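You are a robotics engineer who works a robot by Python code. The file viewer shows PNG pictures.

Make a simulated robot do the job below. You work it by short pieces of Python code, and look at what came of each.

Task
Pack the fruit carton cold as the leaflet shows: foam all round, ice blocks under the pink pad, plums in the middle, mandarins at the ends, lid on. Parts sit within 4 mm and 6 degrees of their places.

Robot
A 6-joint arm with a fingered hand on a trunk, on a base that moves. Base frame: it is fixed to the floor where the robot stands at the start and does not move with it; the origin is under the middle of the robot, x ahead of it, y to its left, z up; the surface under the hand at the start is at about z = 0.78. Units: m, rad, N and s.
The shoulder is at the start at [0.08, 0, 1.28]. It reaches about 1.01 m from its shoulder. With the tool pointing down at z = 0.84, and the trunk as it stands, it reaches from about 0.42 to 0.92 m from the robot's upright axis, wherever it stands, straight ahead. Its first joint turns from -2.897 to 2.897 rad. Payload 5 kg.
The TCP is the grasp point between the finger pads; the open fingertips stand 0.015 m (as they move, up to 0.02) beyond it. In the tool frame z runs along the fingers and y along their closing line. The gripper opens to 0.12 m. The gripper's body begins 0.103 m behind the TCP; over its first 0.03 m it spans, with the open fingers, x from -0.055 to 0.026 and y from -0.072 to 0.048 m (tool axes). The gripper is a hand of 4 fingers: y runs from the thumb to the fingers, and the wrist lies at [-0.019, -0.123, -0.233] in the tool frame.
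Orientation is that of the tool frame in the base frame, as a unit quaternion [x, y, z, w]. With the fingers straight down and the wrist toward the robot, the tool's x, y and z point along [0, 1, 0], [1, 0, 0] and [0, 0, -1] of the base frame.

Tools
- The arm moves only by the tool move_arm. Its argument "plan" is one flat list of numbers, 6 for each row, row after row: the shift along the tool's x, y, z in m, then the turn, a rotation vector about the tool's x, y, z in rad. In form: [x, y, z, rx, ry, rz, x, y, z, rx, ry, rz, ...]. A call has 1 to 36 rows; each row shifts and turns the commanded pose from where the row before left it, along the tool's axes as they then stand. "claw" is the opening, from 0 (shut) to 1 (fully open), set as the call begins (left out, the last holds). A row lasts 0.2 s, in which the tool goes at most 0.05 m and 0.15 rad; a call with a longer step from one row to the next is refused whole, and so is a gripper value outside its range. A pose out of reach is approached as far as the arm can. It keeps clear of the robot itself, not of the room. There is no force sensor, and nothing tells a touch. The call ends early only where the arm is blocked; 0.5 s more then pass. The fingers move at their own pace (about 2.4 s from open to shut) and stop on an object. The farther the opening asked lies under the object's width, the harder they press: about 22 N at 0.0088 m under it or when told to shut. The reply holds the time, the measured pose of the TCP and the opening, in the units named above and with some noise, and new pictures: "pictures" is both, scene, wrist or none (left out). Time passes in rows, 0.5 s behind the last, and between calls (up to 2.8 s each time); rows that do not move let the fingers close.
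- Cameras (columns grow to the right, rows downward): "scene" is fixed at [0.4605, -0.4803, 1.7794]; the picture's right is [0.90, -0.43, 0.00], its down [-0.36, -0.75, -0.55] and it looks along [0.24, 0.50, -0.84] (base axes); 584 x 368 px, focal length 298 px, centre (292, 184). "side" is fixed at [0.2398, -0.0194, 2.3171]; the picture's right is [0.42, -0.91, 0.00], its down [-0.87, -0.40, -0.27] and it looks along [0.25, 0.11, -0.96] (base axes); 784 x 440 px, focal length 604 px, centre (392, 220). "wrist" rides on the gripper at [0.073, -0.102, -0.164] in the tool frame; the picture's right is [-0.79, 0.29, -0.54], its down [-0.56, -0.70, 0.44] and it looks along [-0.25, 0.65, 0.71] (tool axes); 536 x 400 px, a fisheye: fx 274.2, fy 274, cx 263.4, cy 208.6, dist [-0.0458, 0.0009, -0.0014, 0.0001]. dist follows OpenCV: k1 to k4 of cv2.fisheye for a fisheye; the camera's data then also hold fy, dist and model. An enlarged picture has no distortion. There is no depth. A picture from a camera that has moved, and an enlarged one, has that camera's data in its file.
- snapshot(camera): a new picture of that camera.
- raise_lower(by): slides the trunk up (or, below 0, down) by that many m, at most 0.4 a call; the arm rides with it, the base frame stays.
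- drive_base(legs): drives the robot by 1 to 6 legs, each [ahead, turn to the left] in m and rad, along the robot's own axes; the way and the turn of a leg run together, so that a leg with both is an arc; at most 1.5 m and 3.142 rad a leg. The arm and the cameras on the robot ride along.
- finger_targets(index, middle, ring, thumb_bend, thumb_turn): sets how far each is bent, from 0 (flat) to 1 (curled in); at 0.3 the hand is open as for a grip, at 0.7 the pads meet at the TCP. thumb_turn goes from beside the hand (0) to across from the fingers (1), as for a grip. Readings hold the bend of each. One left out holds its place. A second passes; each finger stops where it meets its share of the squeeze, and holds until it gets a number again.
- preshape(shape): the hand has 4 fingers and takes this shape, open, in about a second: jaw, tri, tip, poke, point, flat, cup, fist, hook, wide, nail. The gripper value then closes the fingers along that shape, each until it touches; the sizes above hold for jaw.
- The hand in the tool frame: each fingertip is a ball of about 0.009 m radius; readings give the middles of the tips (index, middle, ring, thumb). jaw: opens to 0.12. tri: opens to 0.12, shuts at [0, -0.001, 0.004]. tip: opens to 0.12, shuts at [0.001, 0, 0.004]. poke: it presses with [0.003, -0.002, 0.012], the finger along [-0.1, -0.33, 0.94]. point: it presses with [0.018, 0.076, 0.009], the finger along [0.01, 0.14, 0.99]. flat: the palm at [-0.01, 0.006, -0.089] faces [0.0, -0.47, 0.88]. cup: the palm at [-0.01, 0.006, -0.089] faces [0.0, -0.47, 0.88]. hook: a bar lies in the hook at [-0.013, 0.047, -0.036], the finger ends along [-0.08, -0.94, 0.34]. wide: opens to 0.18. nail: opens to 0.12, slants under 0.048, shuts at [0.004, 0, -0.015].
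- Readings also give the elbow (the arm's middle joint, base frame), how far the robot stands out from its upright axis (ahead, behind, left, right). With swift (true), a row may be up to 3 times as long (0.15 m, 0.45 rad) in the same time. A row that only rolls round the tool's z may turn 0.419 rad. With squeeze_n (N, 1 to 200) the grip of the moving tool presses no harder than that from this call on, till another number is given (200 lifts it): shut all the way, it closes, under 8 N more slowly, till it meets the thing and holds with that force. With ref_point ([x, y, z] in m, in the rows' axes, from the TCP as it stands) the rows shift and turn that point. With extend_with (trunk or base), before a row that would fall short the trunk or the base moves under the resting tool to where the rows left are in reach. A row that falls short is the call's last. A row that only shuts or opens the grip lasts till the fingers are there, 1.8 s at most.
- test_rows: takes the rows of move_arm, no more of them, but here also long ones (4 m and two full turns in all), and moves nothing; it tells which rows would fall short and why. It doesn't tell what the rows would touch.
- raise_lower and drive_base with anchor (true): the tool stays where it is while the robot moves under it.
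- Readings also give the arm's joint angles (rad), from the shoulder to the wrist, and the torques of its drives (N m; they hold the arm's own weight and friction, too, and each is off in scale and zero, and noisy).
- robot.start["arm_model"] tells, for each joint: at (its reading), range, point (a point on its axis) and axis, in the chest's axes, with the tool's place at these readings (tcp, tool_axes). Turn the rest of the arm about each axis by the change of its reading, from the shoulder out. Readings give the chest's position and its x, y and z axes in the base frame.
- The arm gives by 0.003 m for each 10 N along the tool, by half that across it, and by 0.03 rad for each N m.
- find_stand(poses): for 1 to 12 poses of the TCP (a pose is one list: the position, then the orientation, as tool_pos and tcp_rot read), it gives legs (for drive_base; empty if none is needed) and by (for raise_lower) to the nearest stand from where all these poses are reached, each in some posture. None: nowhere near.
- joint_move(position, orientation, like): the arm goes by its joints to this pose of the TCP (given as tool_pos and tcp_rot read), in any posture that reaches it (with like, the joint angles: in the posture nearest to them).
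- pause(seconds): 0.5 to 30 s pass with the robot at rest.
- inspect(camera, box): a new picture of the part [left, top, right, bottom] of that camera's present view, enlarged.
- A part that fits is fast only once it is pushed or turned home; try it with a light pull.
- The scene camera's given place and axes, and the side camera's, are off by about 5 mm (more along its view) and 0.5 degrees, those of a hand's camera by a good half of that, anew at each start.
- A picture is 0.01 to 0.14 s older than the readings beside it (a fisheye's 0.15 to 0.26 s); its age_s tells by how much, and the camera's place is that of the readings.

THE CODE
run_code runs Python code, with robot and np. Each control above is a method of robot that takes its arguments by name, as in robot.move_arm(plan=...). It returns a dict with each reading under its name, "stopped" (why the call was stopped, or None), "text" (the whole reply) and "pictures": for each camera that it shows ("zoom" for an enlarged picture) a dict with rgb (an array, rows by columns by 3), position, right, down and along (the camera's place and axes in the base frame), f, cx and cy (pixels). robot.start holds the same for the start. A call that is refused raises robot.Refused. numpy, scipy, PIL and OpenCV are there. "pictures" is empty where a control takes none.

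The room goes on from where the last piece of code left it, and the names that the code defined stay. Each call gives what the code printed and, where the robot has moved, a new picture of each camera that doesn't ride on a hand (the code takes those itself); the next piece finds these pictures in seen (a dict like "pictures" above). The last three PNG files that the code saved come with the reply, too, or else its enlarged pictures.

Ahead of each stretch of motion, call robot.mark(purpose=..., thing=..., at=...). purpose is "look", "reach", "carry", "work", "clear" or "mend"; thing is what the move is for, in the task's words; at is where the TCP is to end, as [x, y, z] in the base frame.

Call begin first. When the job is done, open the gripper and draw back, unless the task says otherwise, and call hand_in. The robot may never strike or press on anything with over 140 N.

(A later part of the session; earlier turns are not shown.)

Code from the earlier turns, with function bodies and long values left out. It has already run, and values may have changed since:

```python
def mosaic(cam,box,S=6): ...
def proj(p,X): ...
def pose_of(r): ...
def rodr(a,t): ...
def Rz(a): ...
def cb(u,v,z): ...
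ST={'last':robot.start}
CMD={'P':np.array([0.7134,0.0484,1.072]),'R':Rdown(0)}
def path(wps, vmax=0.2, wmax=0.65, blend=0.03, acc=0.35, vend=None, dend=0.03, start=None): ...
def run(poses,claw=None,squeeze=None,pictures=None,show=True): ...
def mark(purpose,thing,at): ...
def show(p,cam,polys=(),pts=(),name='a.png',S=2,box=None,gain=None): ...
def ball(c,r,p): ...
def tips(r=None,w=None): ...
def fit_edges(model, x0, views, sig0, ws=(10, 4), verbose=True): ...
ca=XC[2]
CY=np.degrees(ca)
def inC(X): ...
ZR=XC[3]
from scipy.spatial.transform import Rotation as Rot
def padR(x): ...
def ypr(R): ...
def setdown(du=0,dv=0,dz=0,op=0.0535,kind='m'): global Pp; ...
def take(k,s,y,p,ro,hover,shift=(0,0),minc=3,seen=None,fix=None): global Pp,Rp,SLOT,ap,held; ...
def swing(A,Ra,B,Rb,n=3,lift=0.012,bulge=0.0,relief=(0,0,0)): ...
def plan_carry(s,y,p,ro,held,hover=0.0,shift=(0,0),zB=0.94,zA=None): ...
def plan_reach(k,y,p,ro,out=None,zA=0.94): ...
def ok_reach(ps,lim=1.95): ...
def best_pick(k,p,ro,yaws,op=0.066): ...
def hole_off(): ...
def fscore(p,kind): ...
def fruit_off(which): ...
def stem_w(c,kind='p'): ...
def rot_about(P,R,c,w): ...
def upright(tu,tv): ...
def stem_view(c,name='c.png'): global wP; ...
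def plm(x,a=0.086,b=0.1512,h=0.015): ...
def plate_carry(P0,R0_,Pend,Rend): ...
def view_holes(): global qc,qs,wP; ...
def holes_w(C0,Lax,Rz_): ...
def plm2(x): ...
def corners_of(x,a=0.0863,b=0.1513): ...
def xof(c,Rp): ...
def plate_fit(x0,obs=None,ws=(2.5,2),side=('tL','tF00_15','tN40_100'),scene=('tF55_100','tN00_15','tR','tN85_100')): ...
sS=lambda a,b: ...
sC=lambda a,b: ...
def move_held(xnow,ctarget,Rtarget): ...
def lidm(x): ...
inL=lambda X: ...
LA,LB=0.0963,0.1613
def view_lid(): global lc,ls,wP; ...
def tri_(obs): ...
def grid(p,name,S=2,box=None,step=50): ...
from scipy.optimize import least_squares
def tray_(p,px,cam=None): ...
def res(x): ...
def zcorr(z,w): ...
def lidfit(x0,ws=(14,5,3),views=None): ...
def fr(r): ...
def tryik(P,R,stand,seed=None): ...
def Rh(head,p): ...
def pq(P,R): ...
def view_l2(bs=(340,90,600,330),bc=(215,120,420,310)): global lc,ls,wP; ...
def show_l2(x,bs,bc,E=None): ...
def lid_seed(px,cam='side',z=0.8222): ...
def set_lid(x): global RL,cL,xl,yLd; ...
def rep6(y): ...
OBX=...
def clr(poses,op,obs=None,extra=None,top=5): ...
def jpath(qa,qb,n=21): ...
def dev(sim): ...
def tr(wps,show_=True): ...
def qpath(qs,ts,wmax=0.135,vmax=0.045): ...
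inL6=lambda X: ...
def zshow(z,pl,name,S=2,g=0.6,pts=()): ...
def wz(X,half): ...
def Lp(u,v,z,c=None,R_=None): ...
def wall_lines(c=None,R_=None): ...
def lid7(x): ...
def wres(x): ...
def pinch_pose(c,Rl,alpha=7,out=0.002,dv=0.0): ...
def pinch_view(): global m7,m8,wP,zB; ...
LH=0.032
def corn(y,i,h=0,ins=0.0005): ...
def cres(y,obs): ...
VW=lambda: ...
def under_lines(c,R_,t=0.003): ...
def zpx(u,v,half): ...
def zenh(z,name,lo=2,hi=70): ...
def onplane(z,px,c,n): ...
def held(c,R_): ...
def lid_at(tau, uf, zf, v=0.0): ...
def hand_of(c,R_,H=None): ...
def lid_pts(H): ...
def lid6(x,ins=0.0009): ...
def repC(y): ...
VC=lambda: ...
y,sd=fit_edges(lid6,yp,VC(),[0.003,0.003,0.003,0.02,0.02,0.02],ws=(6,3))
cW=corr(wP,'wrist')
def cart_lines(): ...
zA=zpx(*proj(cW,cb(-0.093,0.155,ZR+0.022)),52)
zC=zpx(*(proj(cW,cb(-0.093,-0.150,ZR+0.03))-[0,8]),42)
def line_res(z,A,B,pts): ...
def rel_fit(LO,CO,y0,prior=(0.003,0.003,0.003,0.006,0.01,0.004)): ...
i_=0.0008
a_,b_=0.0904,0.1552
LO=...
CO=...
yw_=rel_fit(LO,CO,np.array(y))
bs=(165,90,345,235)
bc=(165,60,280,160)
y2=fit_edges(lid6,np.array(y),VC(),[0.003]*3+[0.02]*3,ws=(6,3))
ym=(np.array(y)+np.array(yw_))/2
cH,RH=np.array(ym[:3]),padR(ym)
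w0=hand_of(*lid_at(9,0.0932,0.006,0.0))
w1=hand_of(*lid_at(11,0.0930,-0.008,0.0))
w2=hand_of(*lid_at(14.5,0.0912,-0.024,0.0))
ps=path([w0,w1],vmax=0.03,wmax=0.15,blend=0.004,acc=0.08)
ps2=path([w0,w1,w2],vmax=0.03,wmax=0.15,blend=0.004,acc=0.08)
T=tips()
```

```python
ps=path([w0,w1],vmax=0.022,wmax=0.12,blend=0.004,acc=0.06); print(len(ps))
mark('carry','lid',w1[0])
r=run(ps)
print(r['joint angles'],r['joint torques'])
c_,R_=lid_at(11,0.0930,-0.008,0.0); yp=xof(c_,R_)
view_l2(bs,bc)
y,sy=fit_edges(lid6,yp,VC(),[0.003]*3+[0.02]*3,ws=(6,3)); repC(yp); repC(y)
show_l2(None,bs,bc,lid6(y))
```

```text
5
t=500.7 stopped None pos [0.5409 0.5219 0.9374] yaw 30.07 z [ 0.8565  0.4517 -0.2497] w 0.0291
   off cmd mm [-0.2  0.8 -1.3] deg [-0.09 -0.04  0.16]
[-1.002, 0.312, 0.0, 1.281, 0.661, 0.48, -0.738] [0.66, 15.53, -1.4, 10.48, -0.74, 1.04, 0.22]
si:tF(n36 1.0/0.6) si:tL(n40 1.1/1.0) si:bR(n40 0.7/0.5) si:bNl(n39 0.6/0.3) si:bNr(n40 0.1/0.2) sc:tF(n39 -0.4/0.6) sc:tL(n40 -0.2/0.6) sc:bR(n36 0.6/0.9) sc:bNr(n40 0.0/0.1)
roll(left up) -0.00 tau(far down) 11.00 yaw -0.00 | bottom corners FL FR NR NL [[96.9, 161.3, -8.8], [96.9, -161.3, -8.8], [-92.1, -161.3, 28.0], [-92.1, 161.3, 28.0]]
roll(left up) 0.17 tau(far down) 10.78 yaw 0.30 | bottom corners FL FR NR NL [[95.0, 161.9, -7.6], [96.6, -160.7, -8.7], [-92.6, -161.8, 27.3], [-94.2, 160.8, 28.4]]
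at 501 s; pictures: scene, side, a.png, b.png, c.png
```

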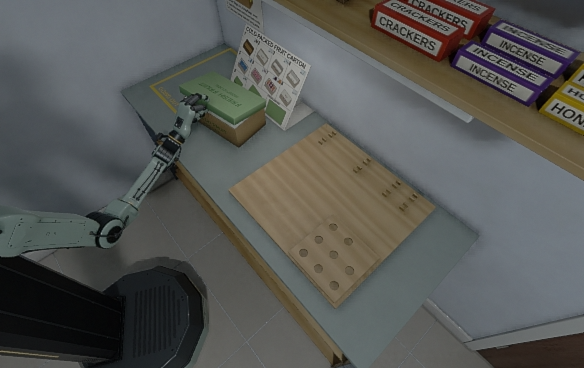

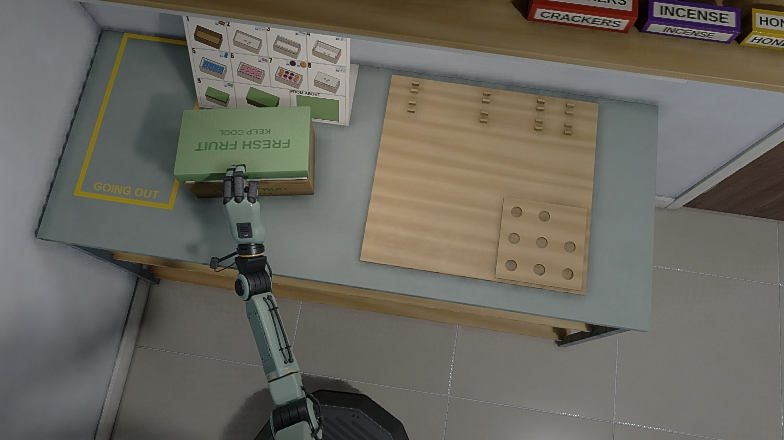

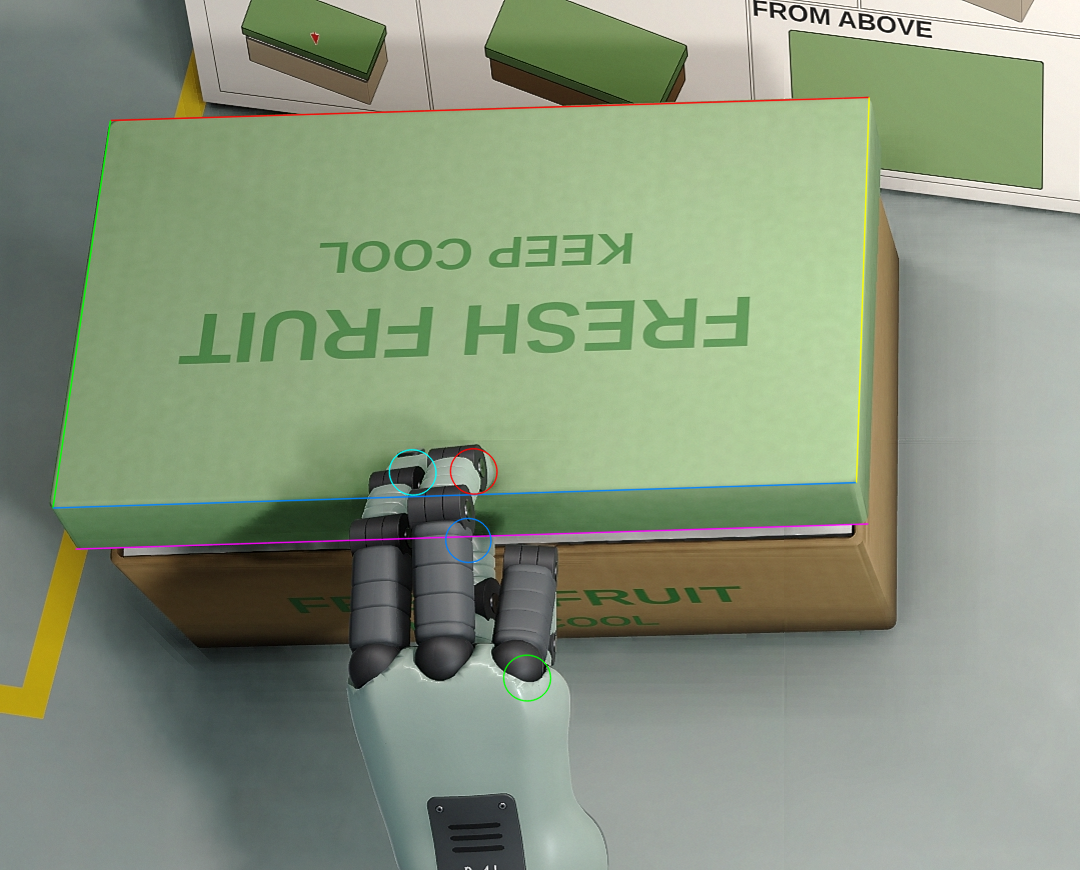

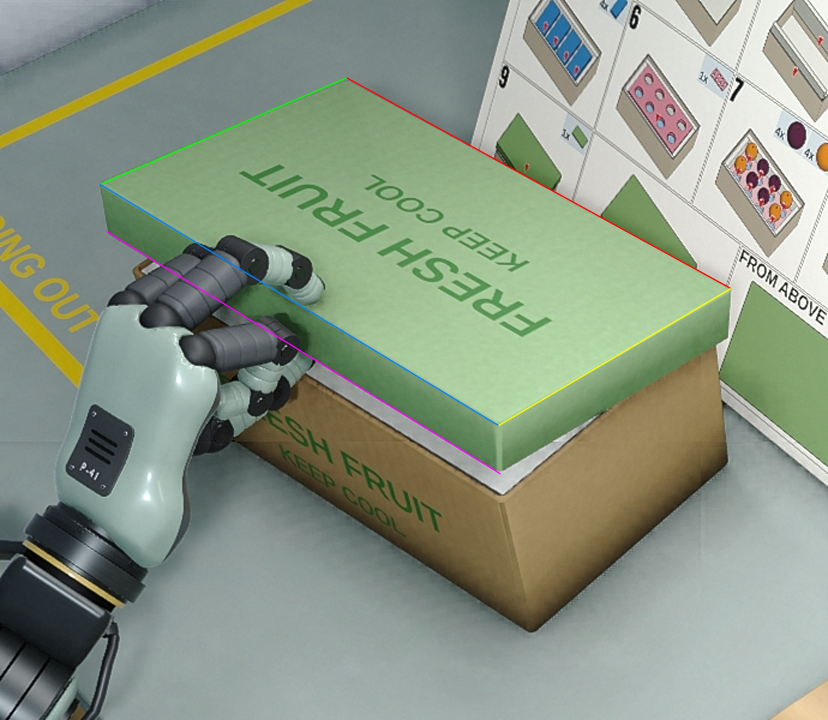

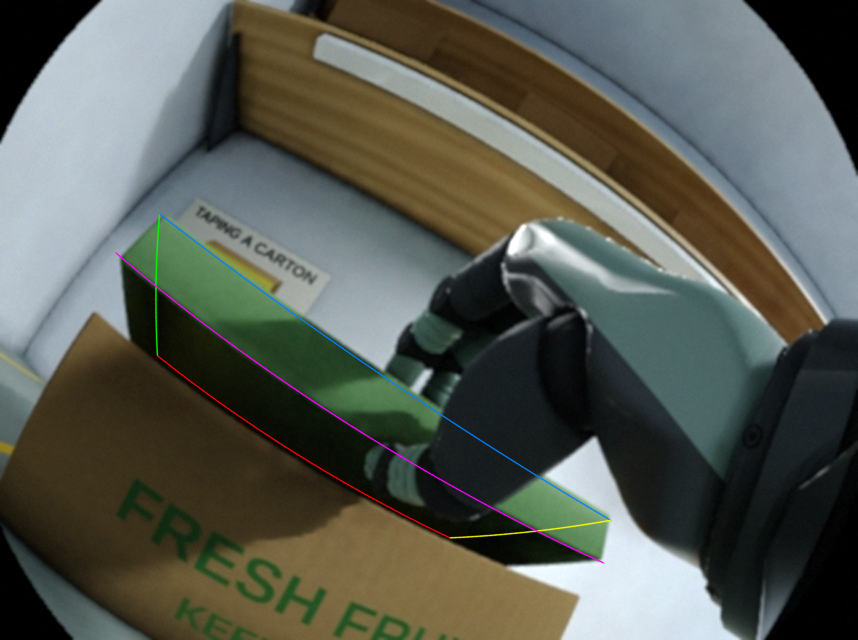

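```python
HL=held(np.array(y[:3])+0.0004*cb(1,0,0)-0.0004*cb(0,0,0),padR(y)@rodr(np.array([0,1.,0]),np.radians(0.2)))
w2=hand_of(*lid_at(14.3,0.0912,-0.0235,0.0))
print(inC(w2[0]),inC(CMD['P']))
ps=path([w2],vmax=0.015,wmax=0.08,acc=0.05); print(len(ps),tr(ps)); clr(ps,0.029,obs=['carton','table'])
mark('carry','lid',w2[0])
r=run(ps)
print(r['joint angles'],r['joint torques'])
c_,R_=lid_at(14.3,0.0912,-0.0235,0.0); yp=xof(c_,R_)
view_l2(bs,bc)
y,sy=fit_edges(lid6,yp,VC(),[0.003]*3+[0.02]*3,ws=(6,3)); repC(yp); repC(y)
show_l2(None,bs,bc,lid6(y))
```

```text
[-87.3117   1.0251 933.4246] [-89.956    0.5187 938.7455]
5 every row is in reach
[(('tnail', 'carton'), (9.4, 4)), (('ttip', 'carton'), (10.0, 4)), (('tIP', 'carton'), (19.6, 4)), (('tMCP', 'carton'), (51.1, 4)), (('itip', 'carton'), (54.2, 4))]
t=502.1 stopped None pos [0.5429 0.524  0.9326] yaw 29.24 z [ 0.8458  0.4389 -0.3033] w 0.0291
   off cmd mm [-0.3  1.2 -0.8] deg [ 0.13 -0.07  0.06]
[-1.004, 0.311, 0.0, 1.311, 0.808, 0.422, -0.881] [0.22, 16.18, -1.67, 10.36, -0.9, 1.03, 0.19]
si:tF(n35 0.8/0.7) si:tL(n40 1.1/1.0) si:bR(n39 0.7/0.5) si:bNl(n40 0.5/0.2) si:bNr(n40 0.0/0.2) sc:tF(n40 -0.3/0.6) sc:tL(n39 -0.2/0.6) sc:bR(n40 0.6/0.8) sc:bNr(n40 0.1/0.1)
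roll(left up) -0.00 tau(far down) 14.30 yaw 0.00 | bottom corners FL FR NR NL [[95.1, 161.3, -24.5], [95.1, -161.3, -24.5], [-91.6, -161.3, 23.1], [-91.6, 161.3, 23.1]]
roll(left up) 0.19 tau(far down) 14.14 yaw -0.05 | bottom corners FL FR NR NL [[95.3, 160.1, -23.3], [94.9, -162.5, -24.3], [-91.9, -162.4, 22.7], [-91.5, 160.2, 23.8]]
at 502 s; pictures: scene, side, a.png, b.png, c.png
```

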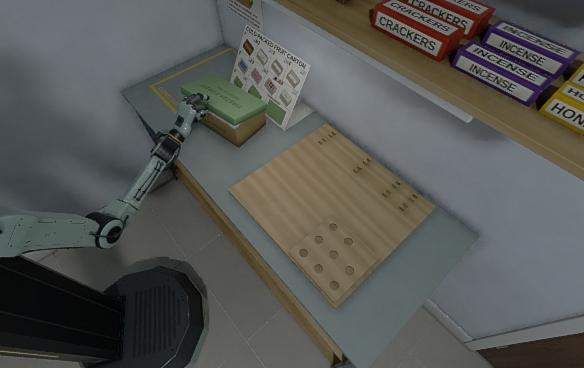

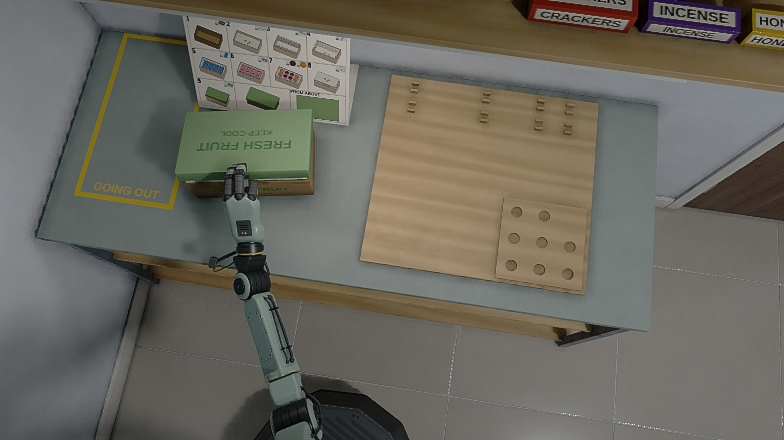

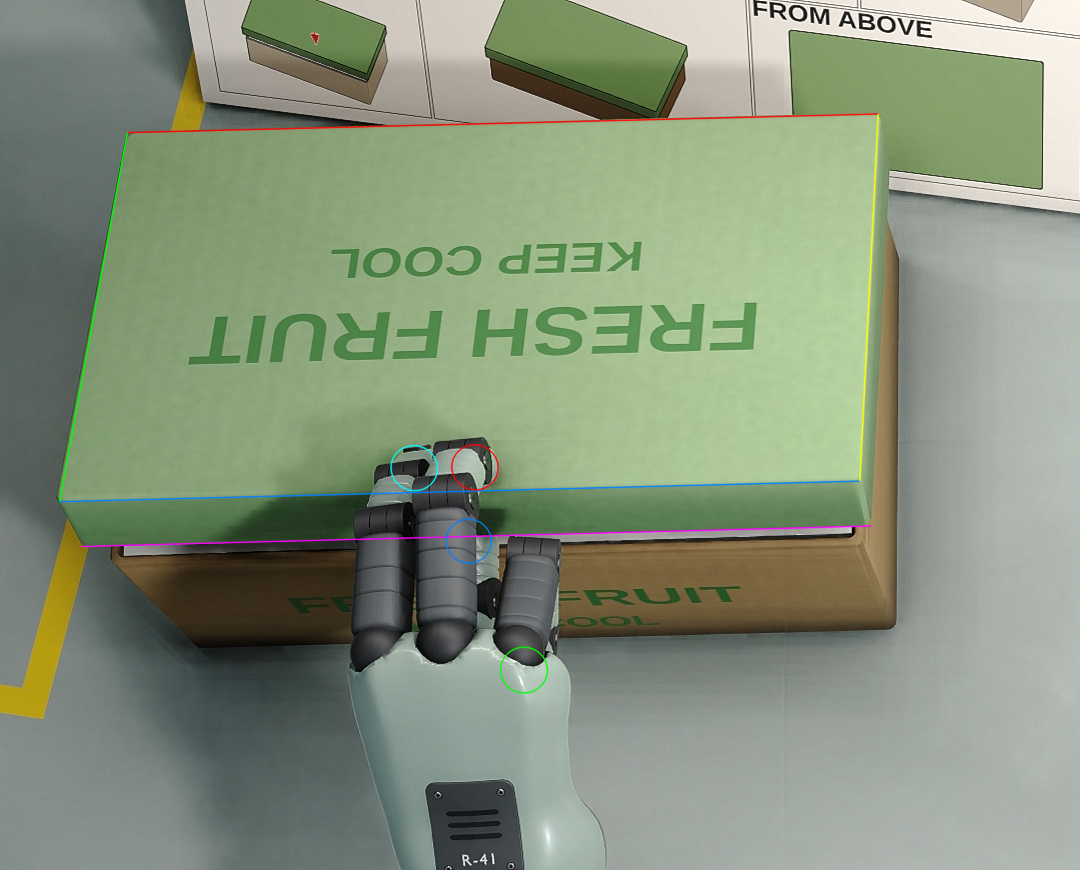

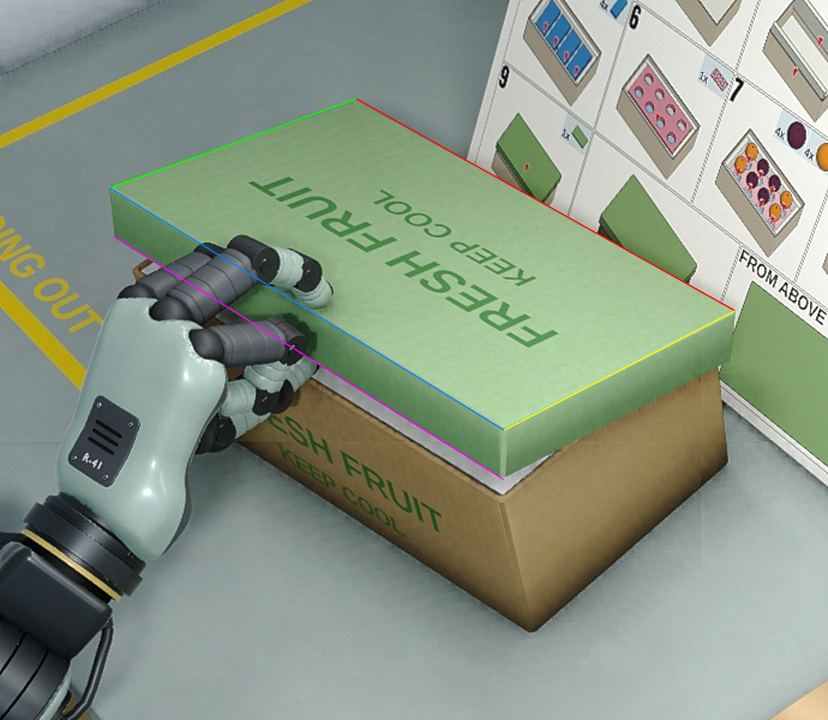

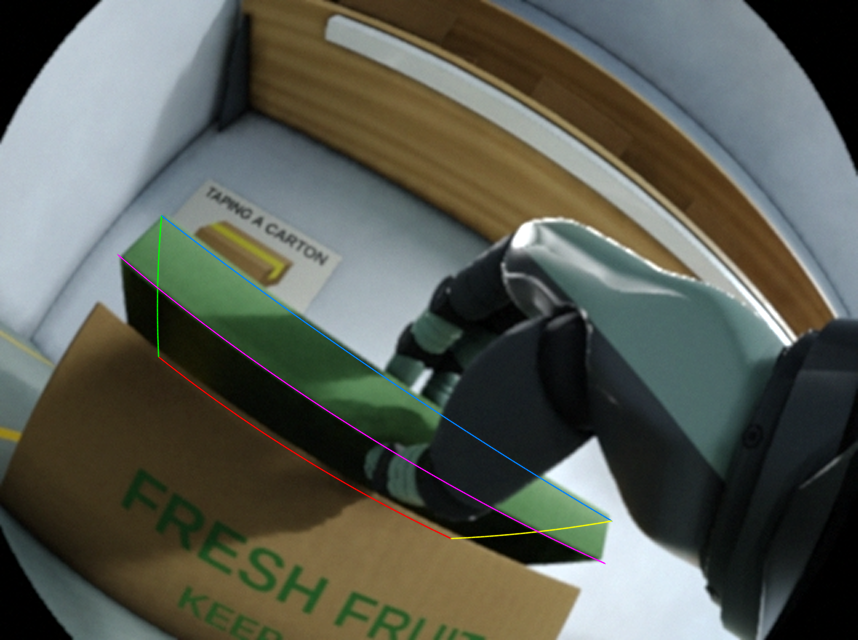

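```python
pinch_view()
P,R=pose_of(ST['last']); T=tips()
zB=wz(T[3]+np.array([0,0,-0.006]),45)
rim=[np.linspace(cb(-0.0904,-0.05,ZR),cb(-0.0904,0.05,ZR),20)]
zshow(zB,[ball(T[3],0.009,zB)]+rim+[np.linspace(lid6(y)['bN'][0],lid6(y)['bN'][1],60)],'c.png')
print([inC(t) for t in T])
```

```text
[array([-75.6113,  15.6784, 951.7703]), array([-76.4558,  -8.9239, 952.9918]), array([-162.1021,  -31.3006,  952.6212]), array([-91.214 ,   3.7781, 907.6704])]
at 502 s; pictures: a.png, b.png, c.png
```

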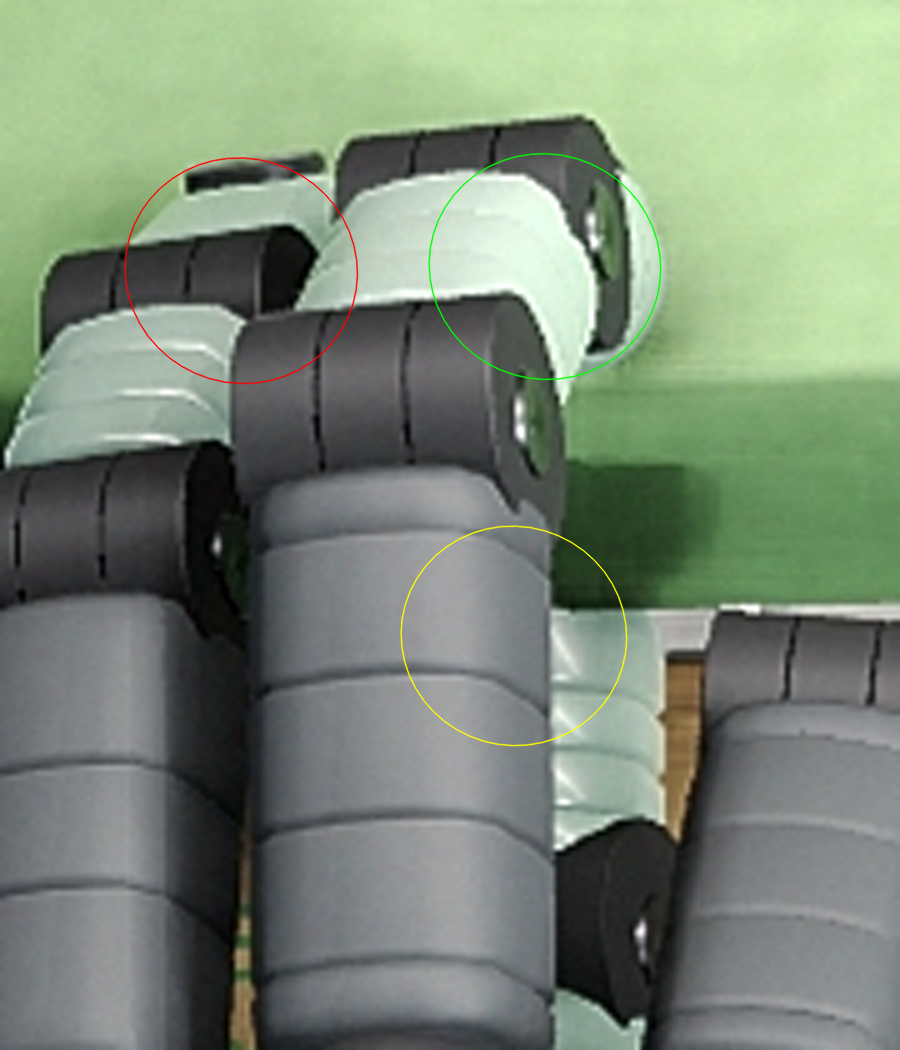

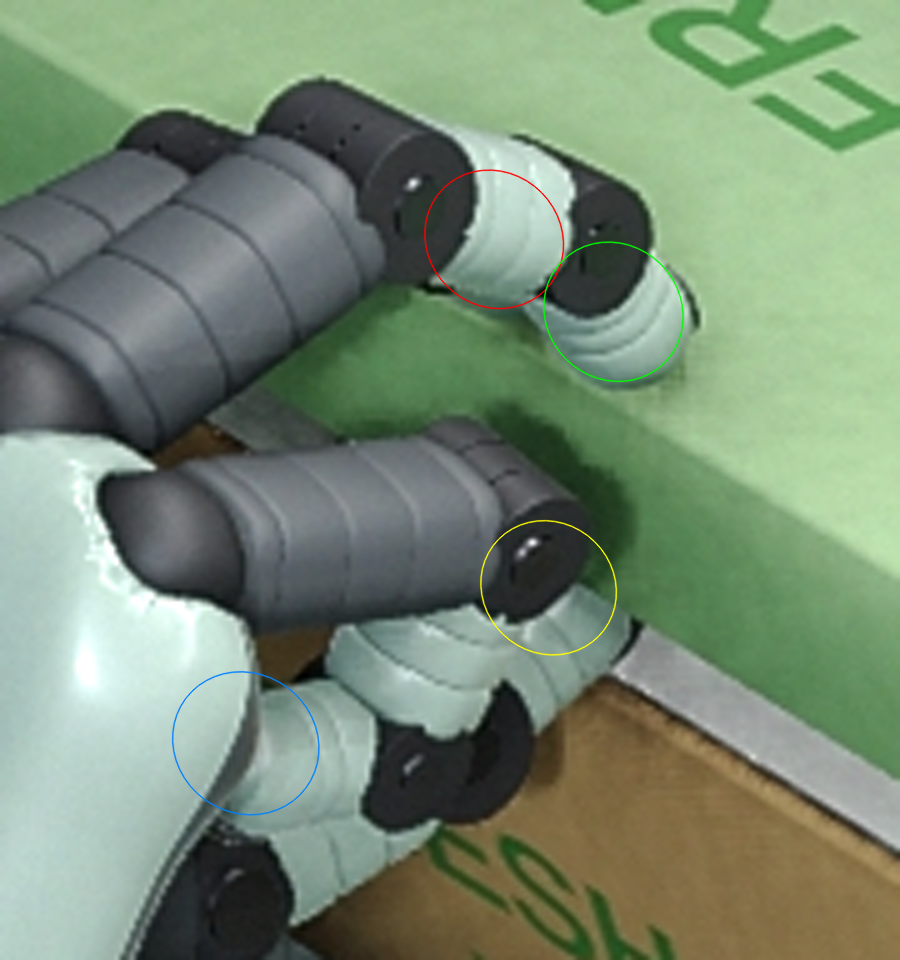

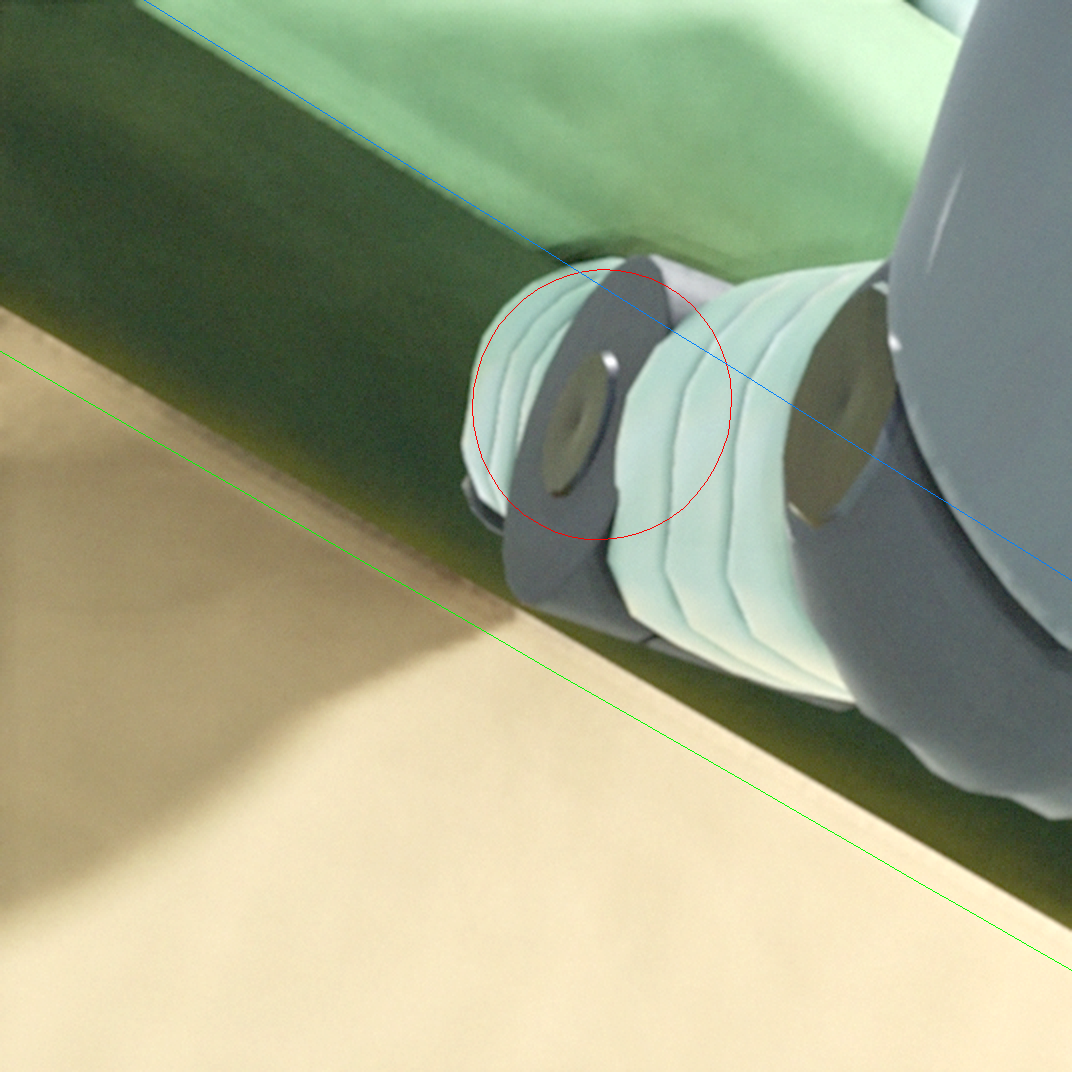

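```python
CUv=cb(1,0,0)-cb(0,0,0); CVv=cb(0,1,0)-cb(0,0,0)
P,R=CMD['P'].copy(),CMD['R'].copy()
offs=[(0,0.0005,0.0010),(0,0.0010,0.0015),(-0.002,0.0012,0.0015),(-0.012,0.0012,0.0010),(-0.024,0.0012,0.0),(-0.029,0.0012,0.0)]
ps=[(P+a*CUv+b*CVv+np.array([0,0,c]),R) for a,b,c in offs]
print(tr(ps)); clr(ps[1:],0.037,obs=['carton','table'])
mark('clear','lid',ps[-1][0])
r=run(ps,claw=0.31)
print(r['joint angles'],r['joint torques'])
view_l2(bs,bc)
show_l2(None,bs,bc,lid6(y))
```

```text
every row is in reach
[(('tnail', 'carton'), (6.7, 1)), (('ttip', 'carton'), (7.8, 0)), (('tIP', 'carton'), (19.8, 0)), (('tMCP', 'carton'), (51.5, 0)), (('itip', 'carton'), (58.4, 3))]
t=503.8 stopped None pos [0.5167 0.5119 0.9323] yaw 29.24 z [ 0.846   0.4404 -0.3004] w 0.0377
   off cmd mm [-0.1  1.2 -1.1] deg [ 0.23 -0.21  0.13]
[-1.028, 0.243, 0.0, 1.41, 0.888, 0.422, -0.97] [0.51, 14.59, -1.74, 10.03, -0.85, 0.84, 0.21]
at 504 s; pictures: scene, side, a.png, b.png, c.png
```

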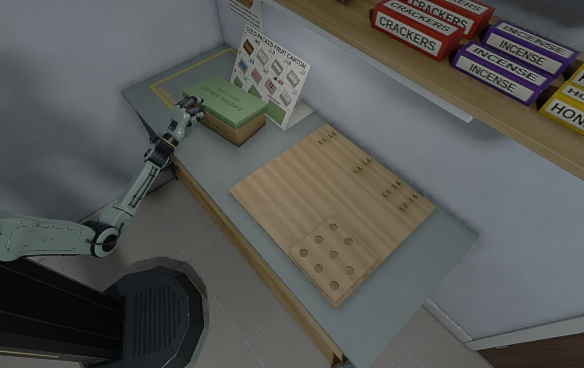

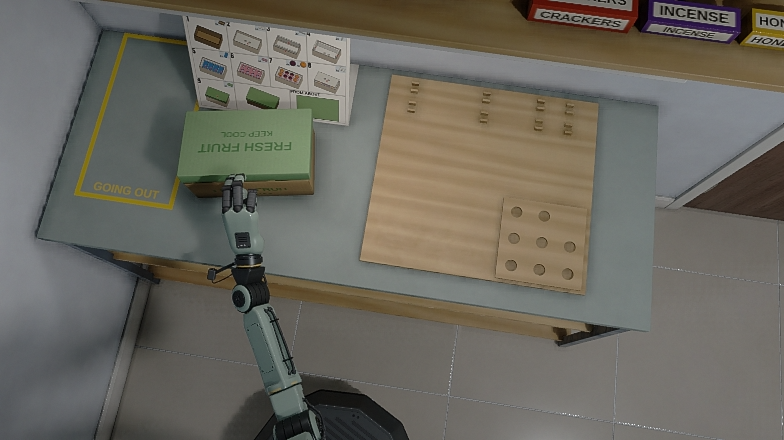

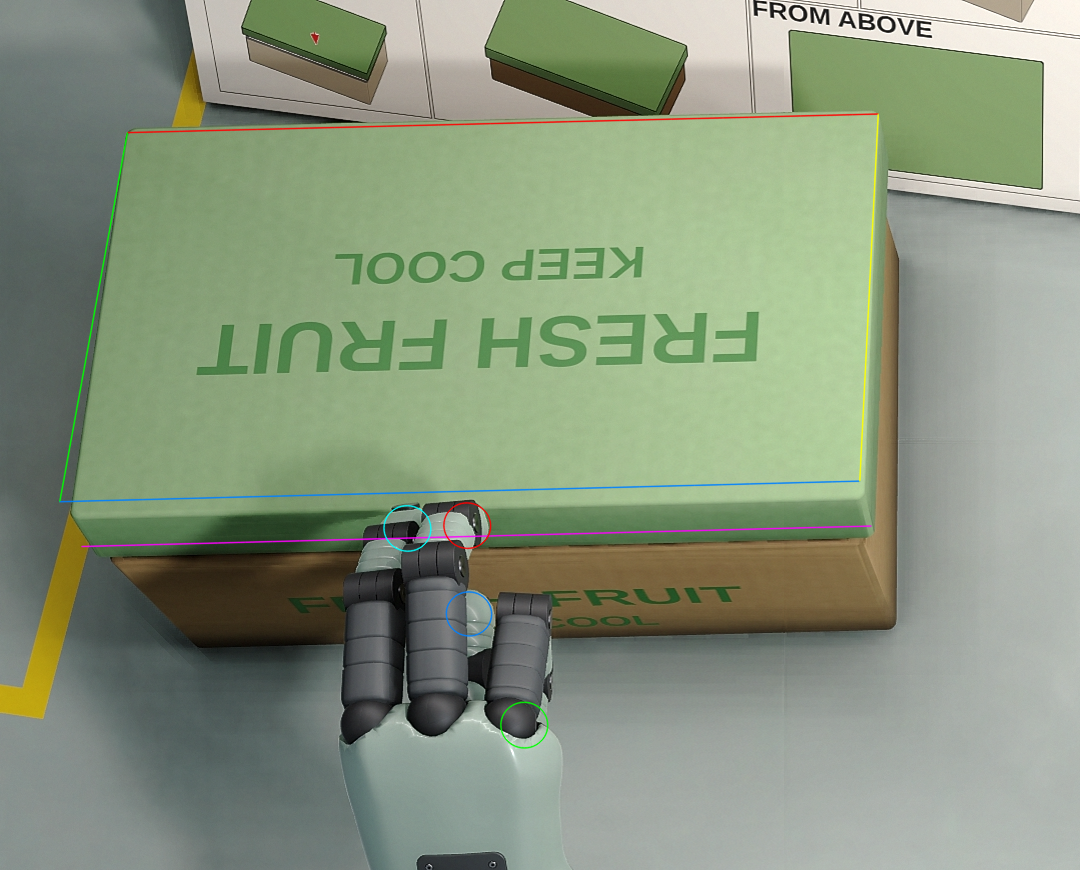

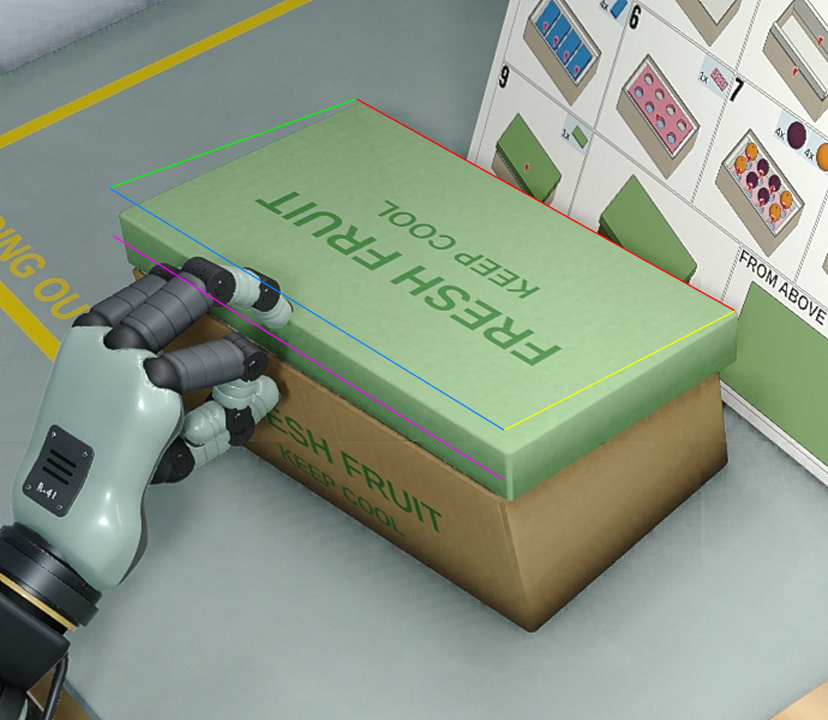

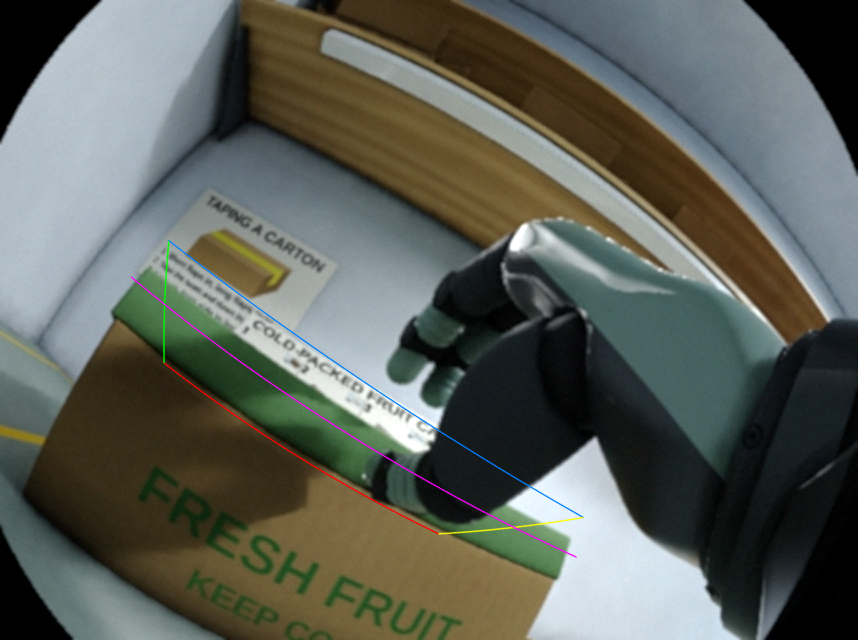

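```python
c_,R_=lid_at(8.5,0.094,-0.027,0.0); yp=xof(c_,R_)
y,sy=fit_edges(lid6,yp,VC(),[0.004]*3+[0.02]*3,ws=(10,6,3)); repC(y); print(sy)
show_l2(None,bs,bc,lid6(y))
z1=wz(cb(-0.092,0.150,ZR),40); 
rim=[np.linspace(cb(-0.0904,-0.1552,ZR),cb(-0.0904,0.1552,ZR),60)]
zshow(z1,rim+[np.linspace(lid6(y)['bN'][0],lid6(y)['bN'][1],60)],'c.png')
```

```text
si:tF(n37 0.3/0.8) si:tL(n29 -2.3/0.8) si:bR(n17 -3.2/0.3) si:bNl(n38 -0.3/0.2) si:bNr(n36 1.1/0.5) sc:tF(n40 0.2/0.6) sc:tL(n33 1.2/1.2) sc:bR(n38 0.8/1.4) sc:bNr(n38 -0.6/0.2)
roll(left up) 0.20 tau(far down) 8.17 yaw -0.18 | bottom corners FL FR NR NL [[104.1, 164.8, -30.7], [103.0, -157.8, -31.7], [-87.6, -157.3, -4.4], [-86.5, 165.3, -3.3]]
[0.0002 0.0004 0.0005 0.0019 0.0026 0.0014]
at 504 s; pictures: a.png, b.png, c.png
```

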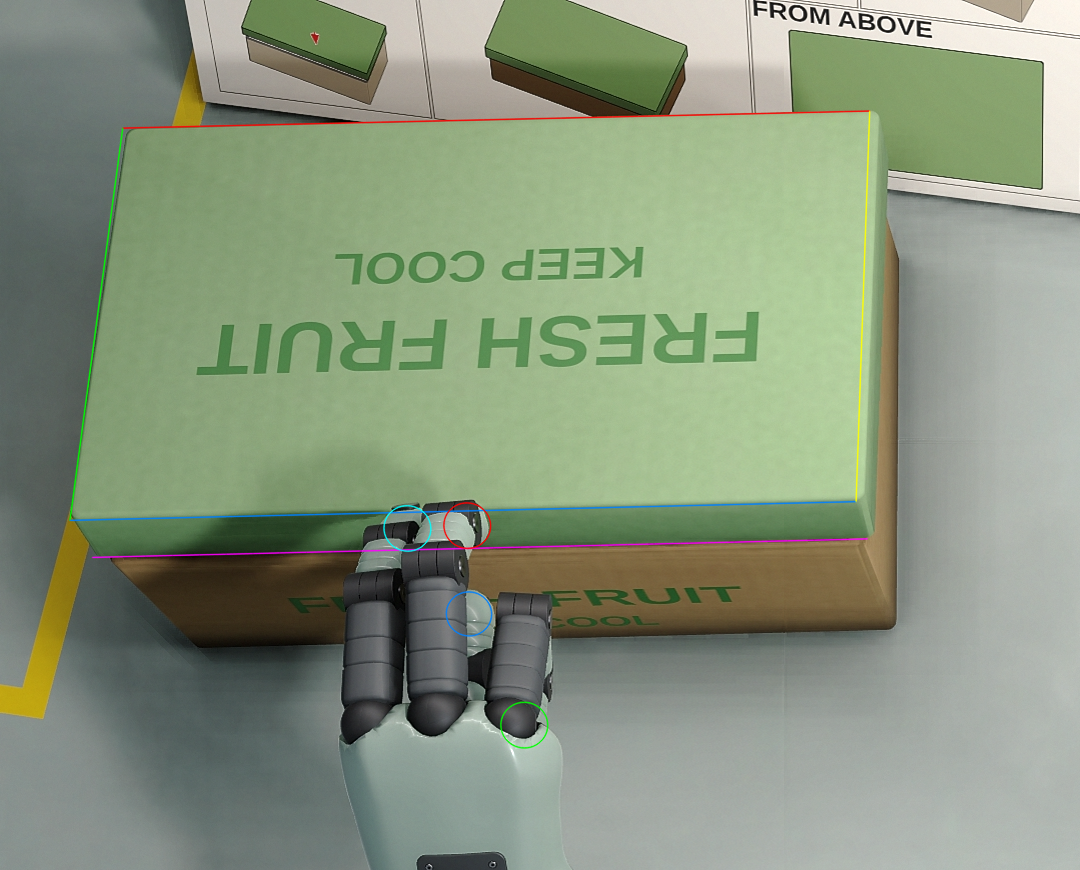

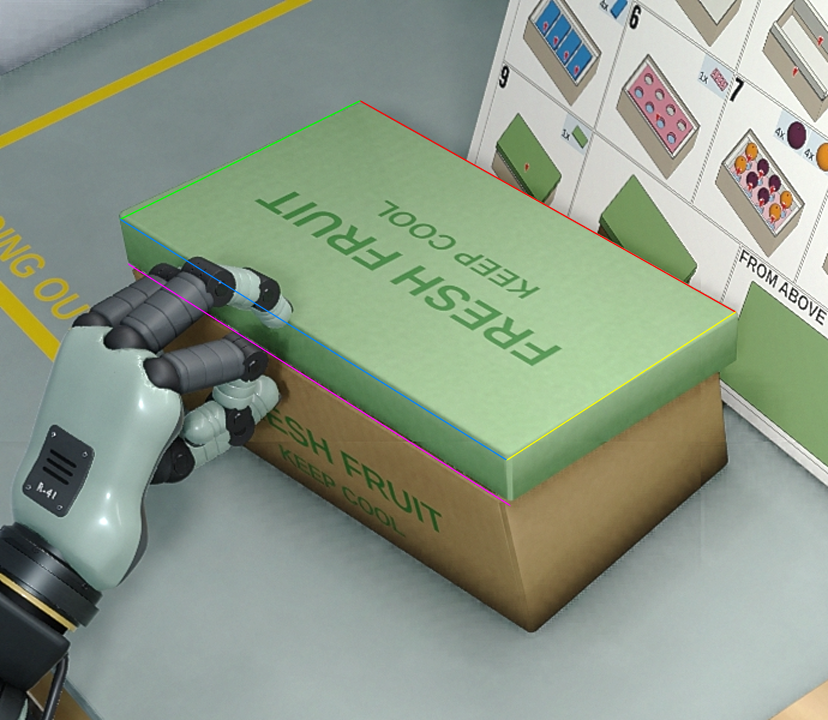

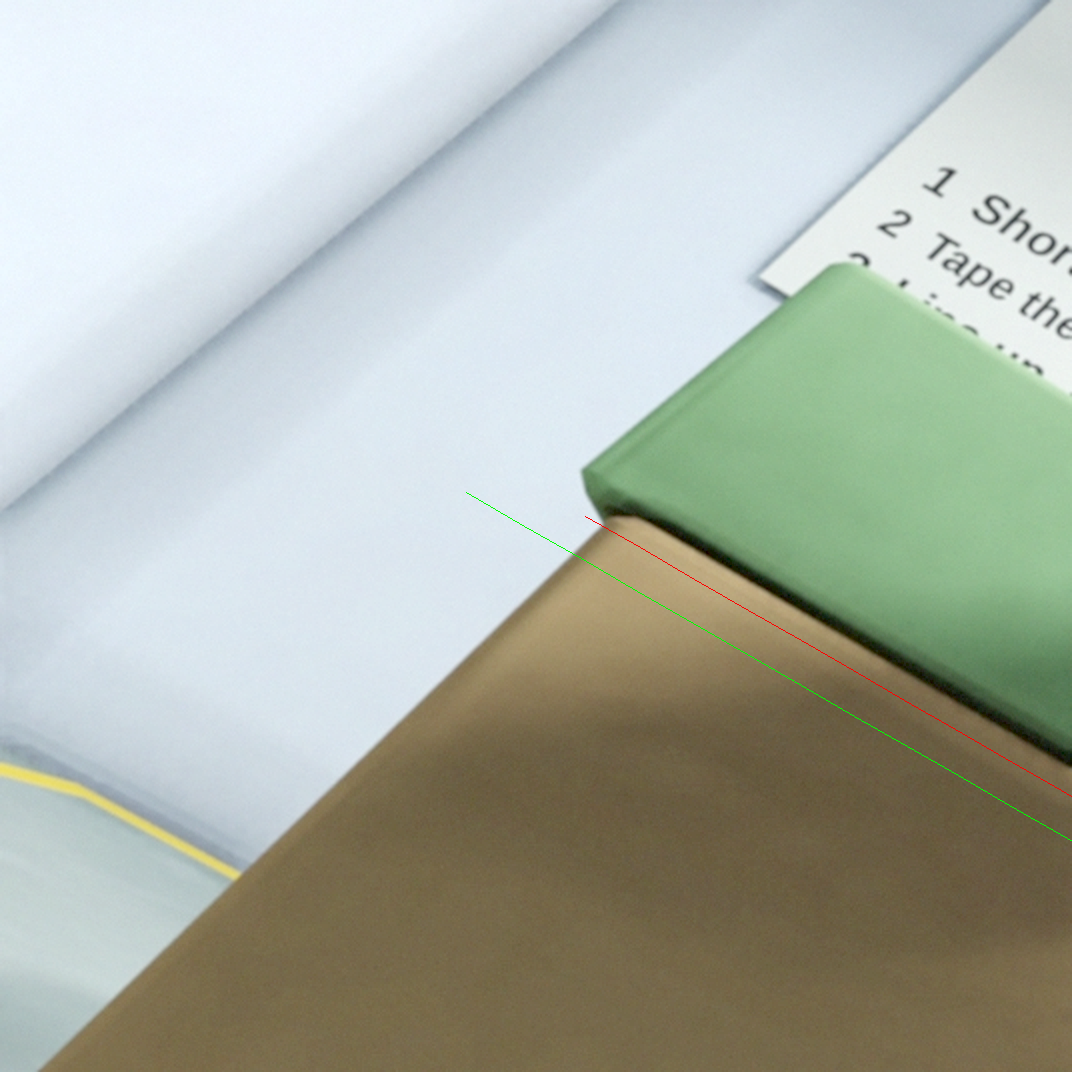

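```python
c_,R_=lid_at(8.7,0.0955,-0.027,-0.001); yp=xof(c_,R_); repC(yp)
y,sy=fit_edges(lid6,yp,VC(),[0.002]*3+[0.01]*3,ws=(4,3)); repC(y); print(sy)
za=mosaic('scene',[225,115,250,140]); zb=mosaic('side',[296,164,324,196])
show(za,'scene',[],name='a.png',S=6,box=(0,0,150,150)); show(zb,'side',[],name='b.png',S=5,box=(0,0,168,192))
z2=wz(cb(-0.092,-0.150,ZR),30); zshow(z2,rim+[np.linspace(lid6(y)['bN'][0],lid6(y)['bN'][1],60)],'c.png')
```

```text
roll(left up) -0.00 tau(far down) 8.70 yaw 0.00 | bottom corners FL FR NR NL [[99.5, 160.3, -27.6], [99.5, -162.3, -27.6], [-90.9, -162.3, 1.5], [-90.9, 160.3, 1.5]]
si:tF(n39 0.9/1.1) si:tL(n30 0.9/0.7) si:bR(n40 0.6/0.4) si:bNl(n39 -0.0/0.3) si:bNr(n33 0.4/0.5) sc:tF(n40 -0.5/0.9) sc:tL(n40 -0.2/0.8) sc:bR(n39 0.4/0.9) sc:bNr(n39 0.3/0.4)
roll(left up) 0.33 tau(far down) 8.73 yaw -0.25 | bottom corners FL FR NR NL [[102.1, 161.1, -27.0], [100.5, -161.5, -28.7], [-89.8, -160.7, 0.5], [-88.3, 161.9, 2.2]]
[0.0001 0.0002 0.0004 0.0016 0.0023 0.0012]
at 504 s; pictures: a.png, b.png, c.png
```

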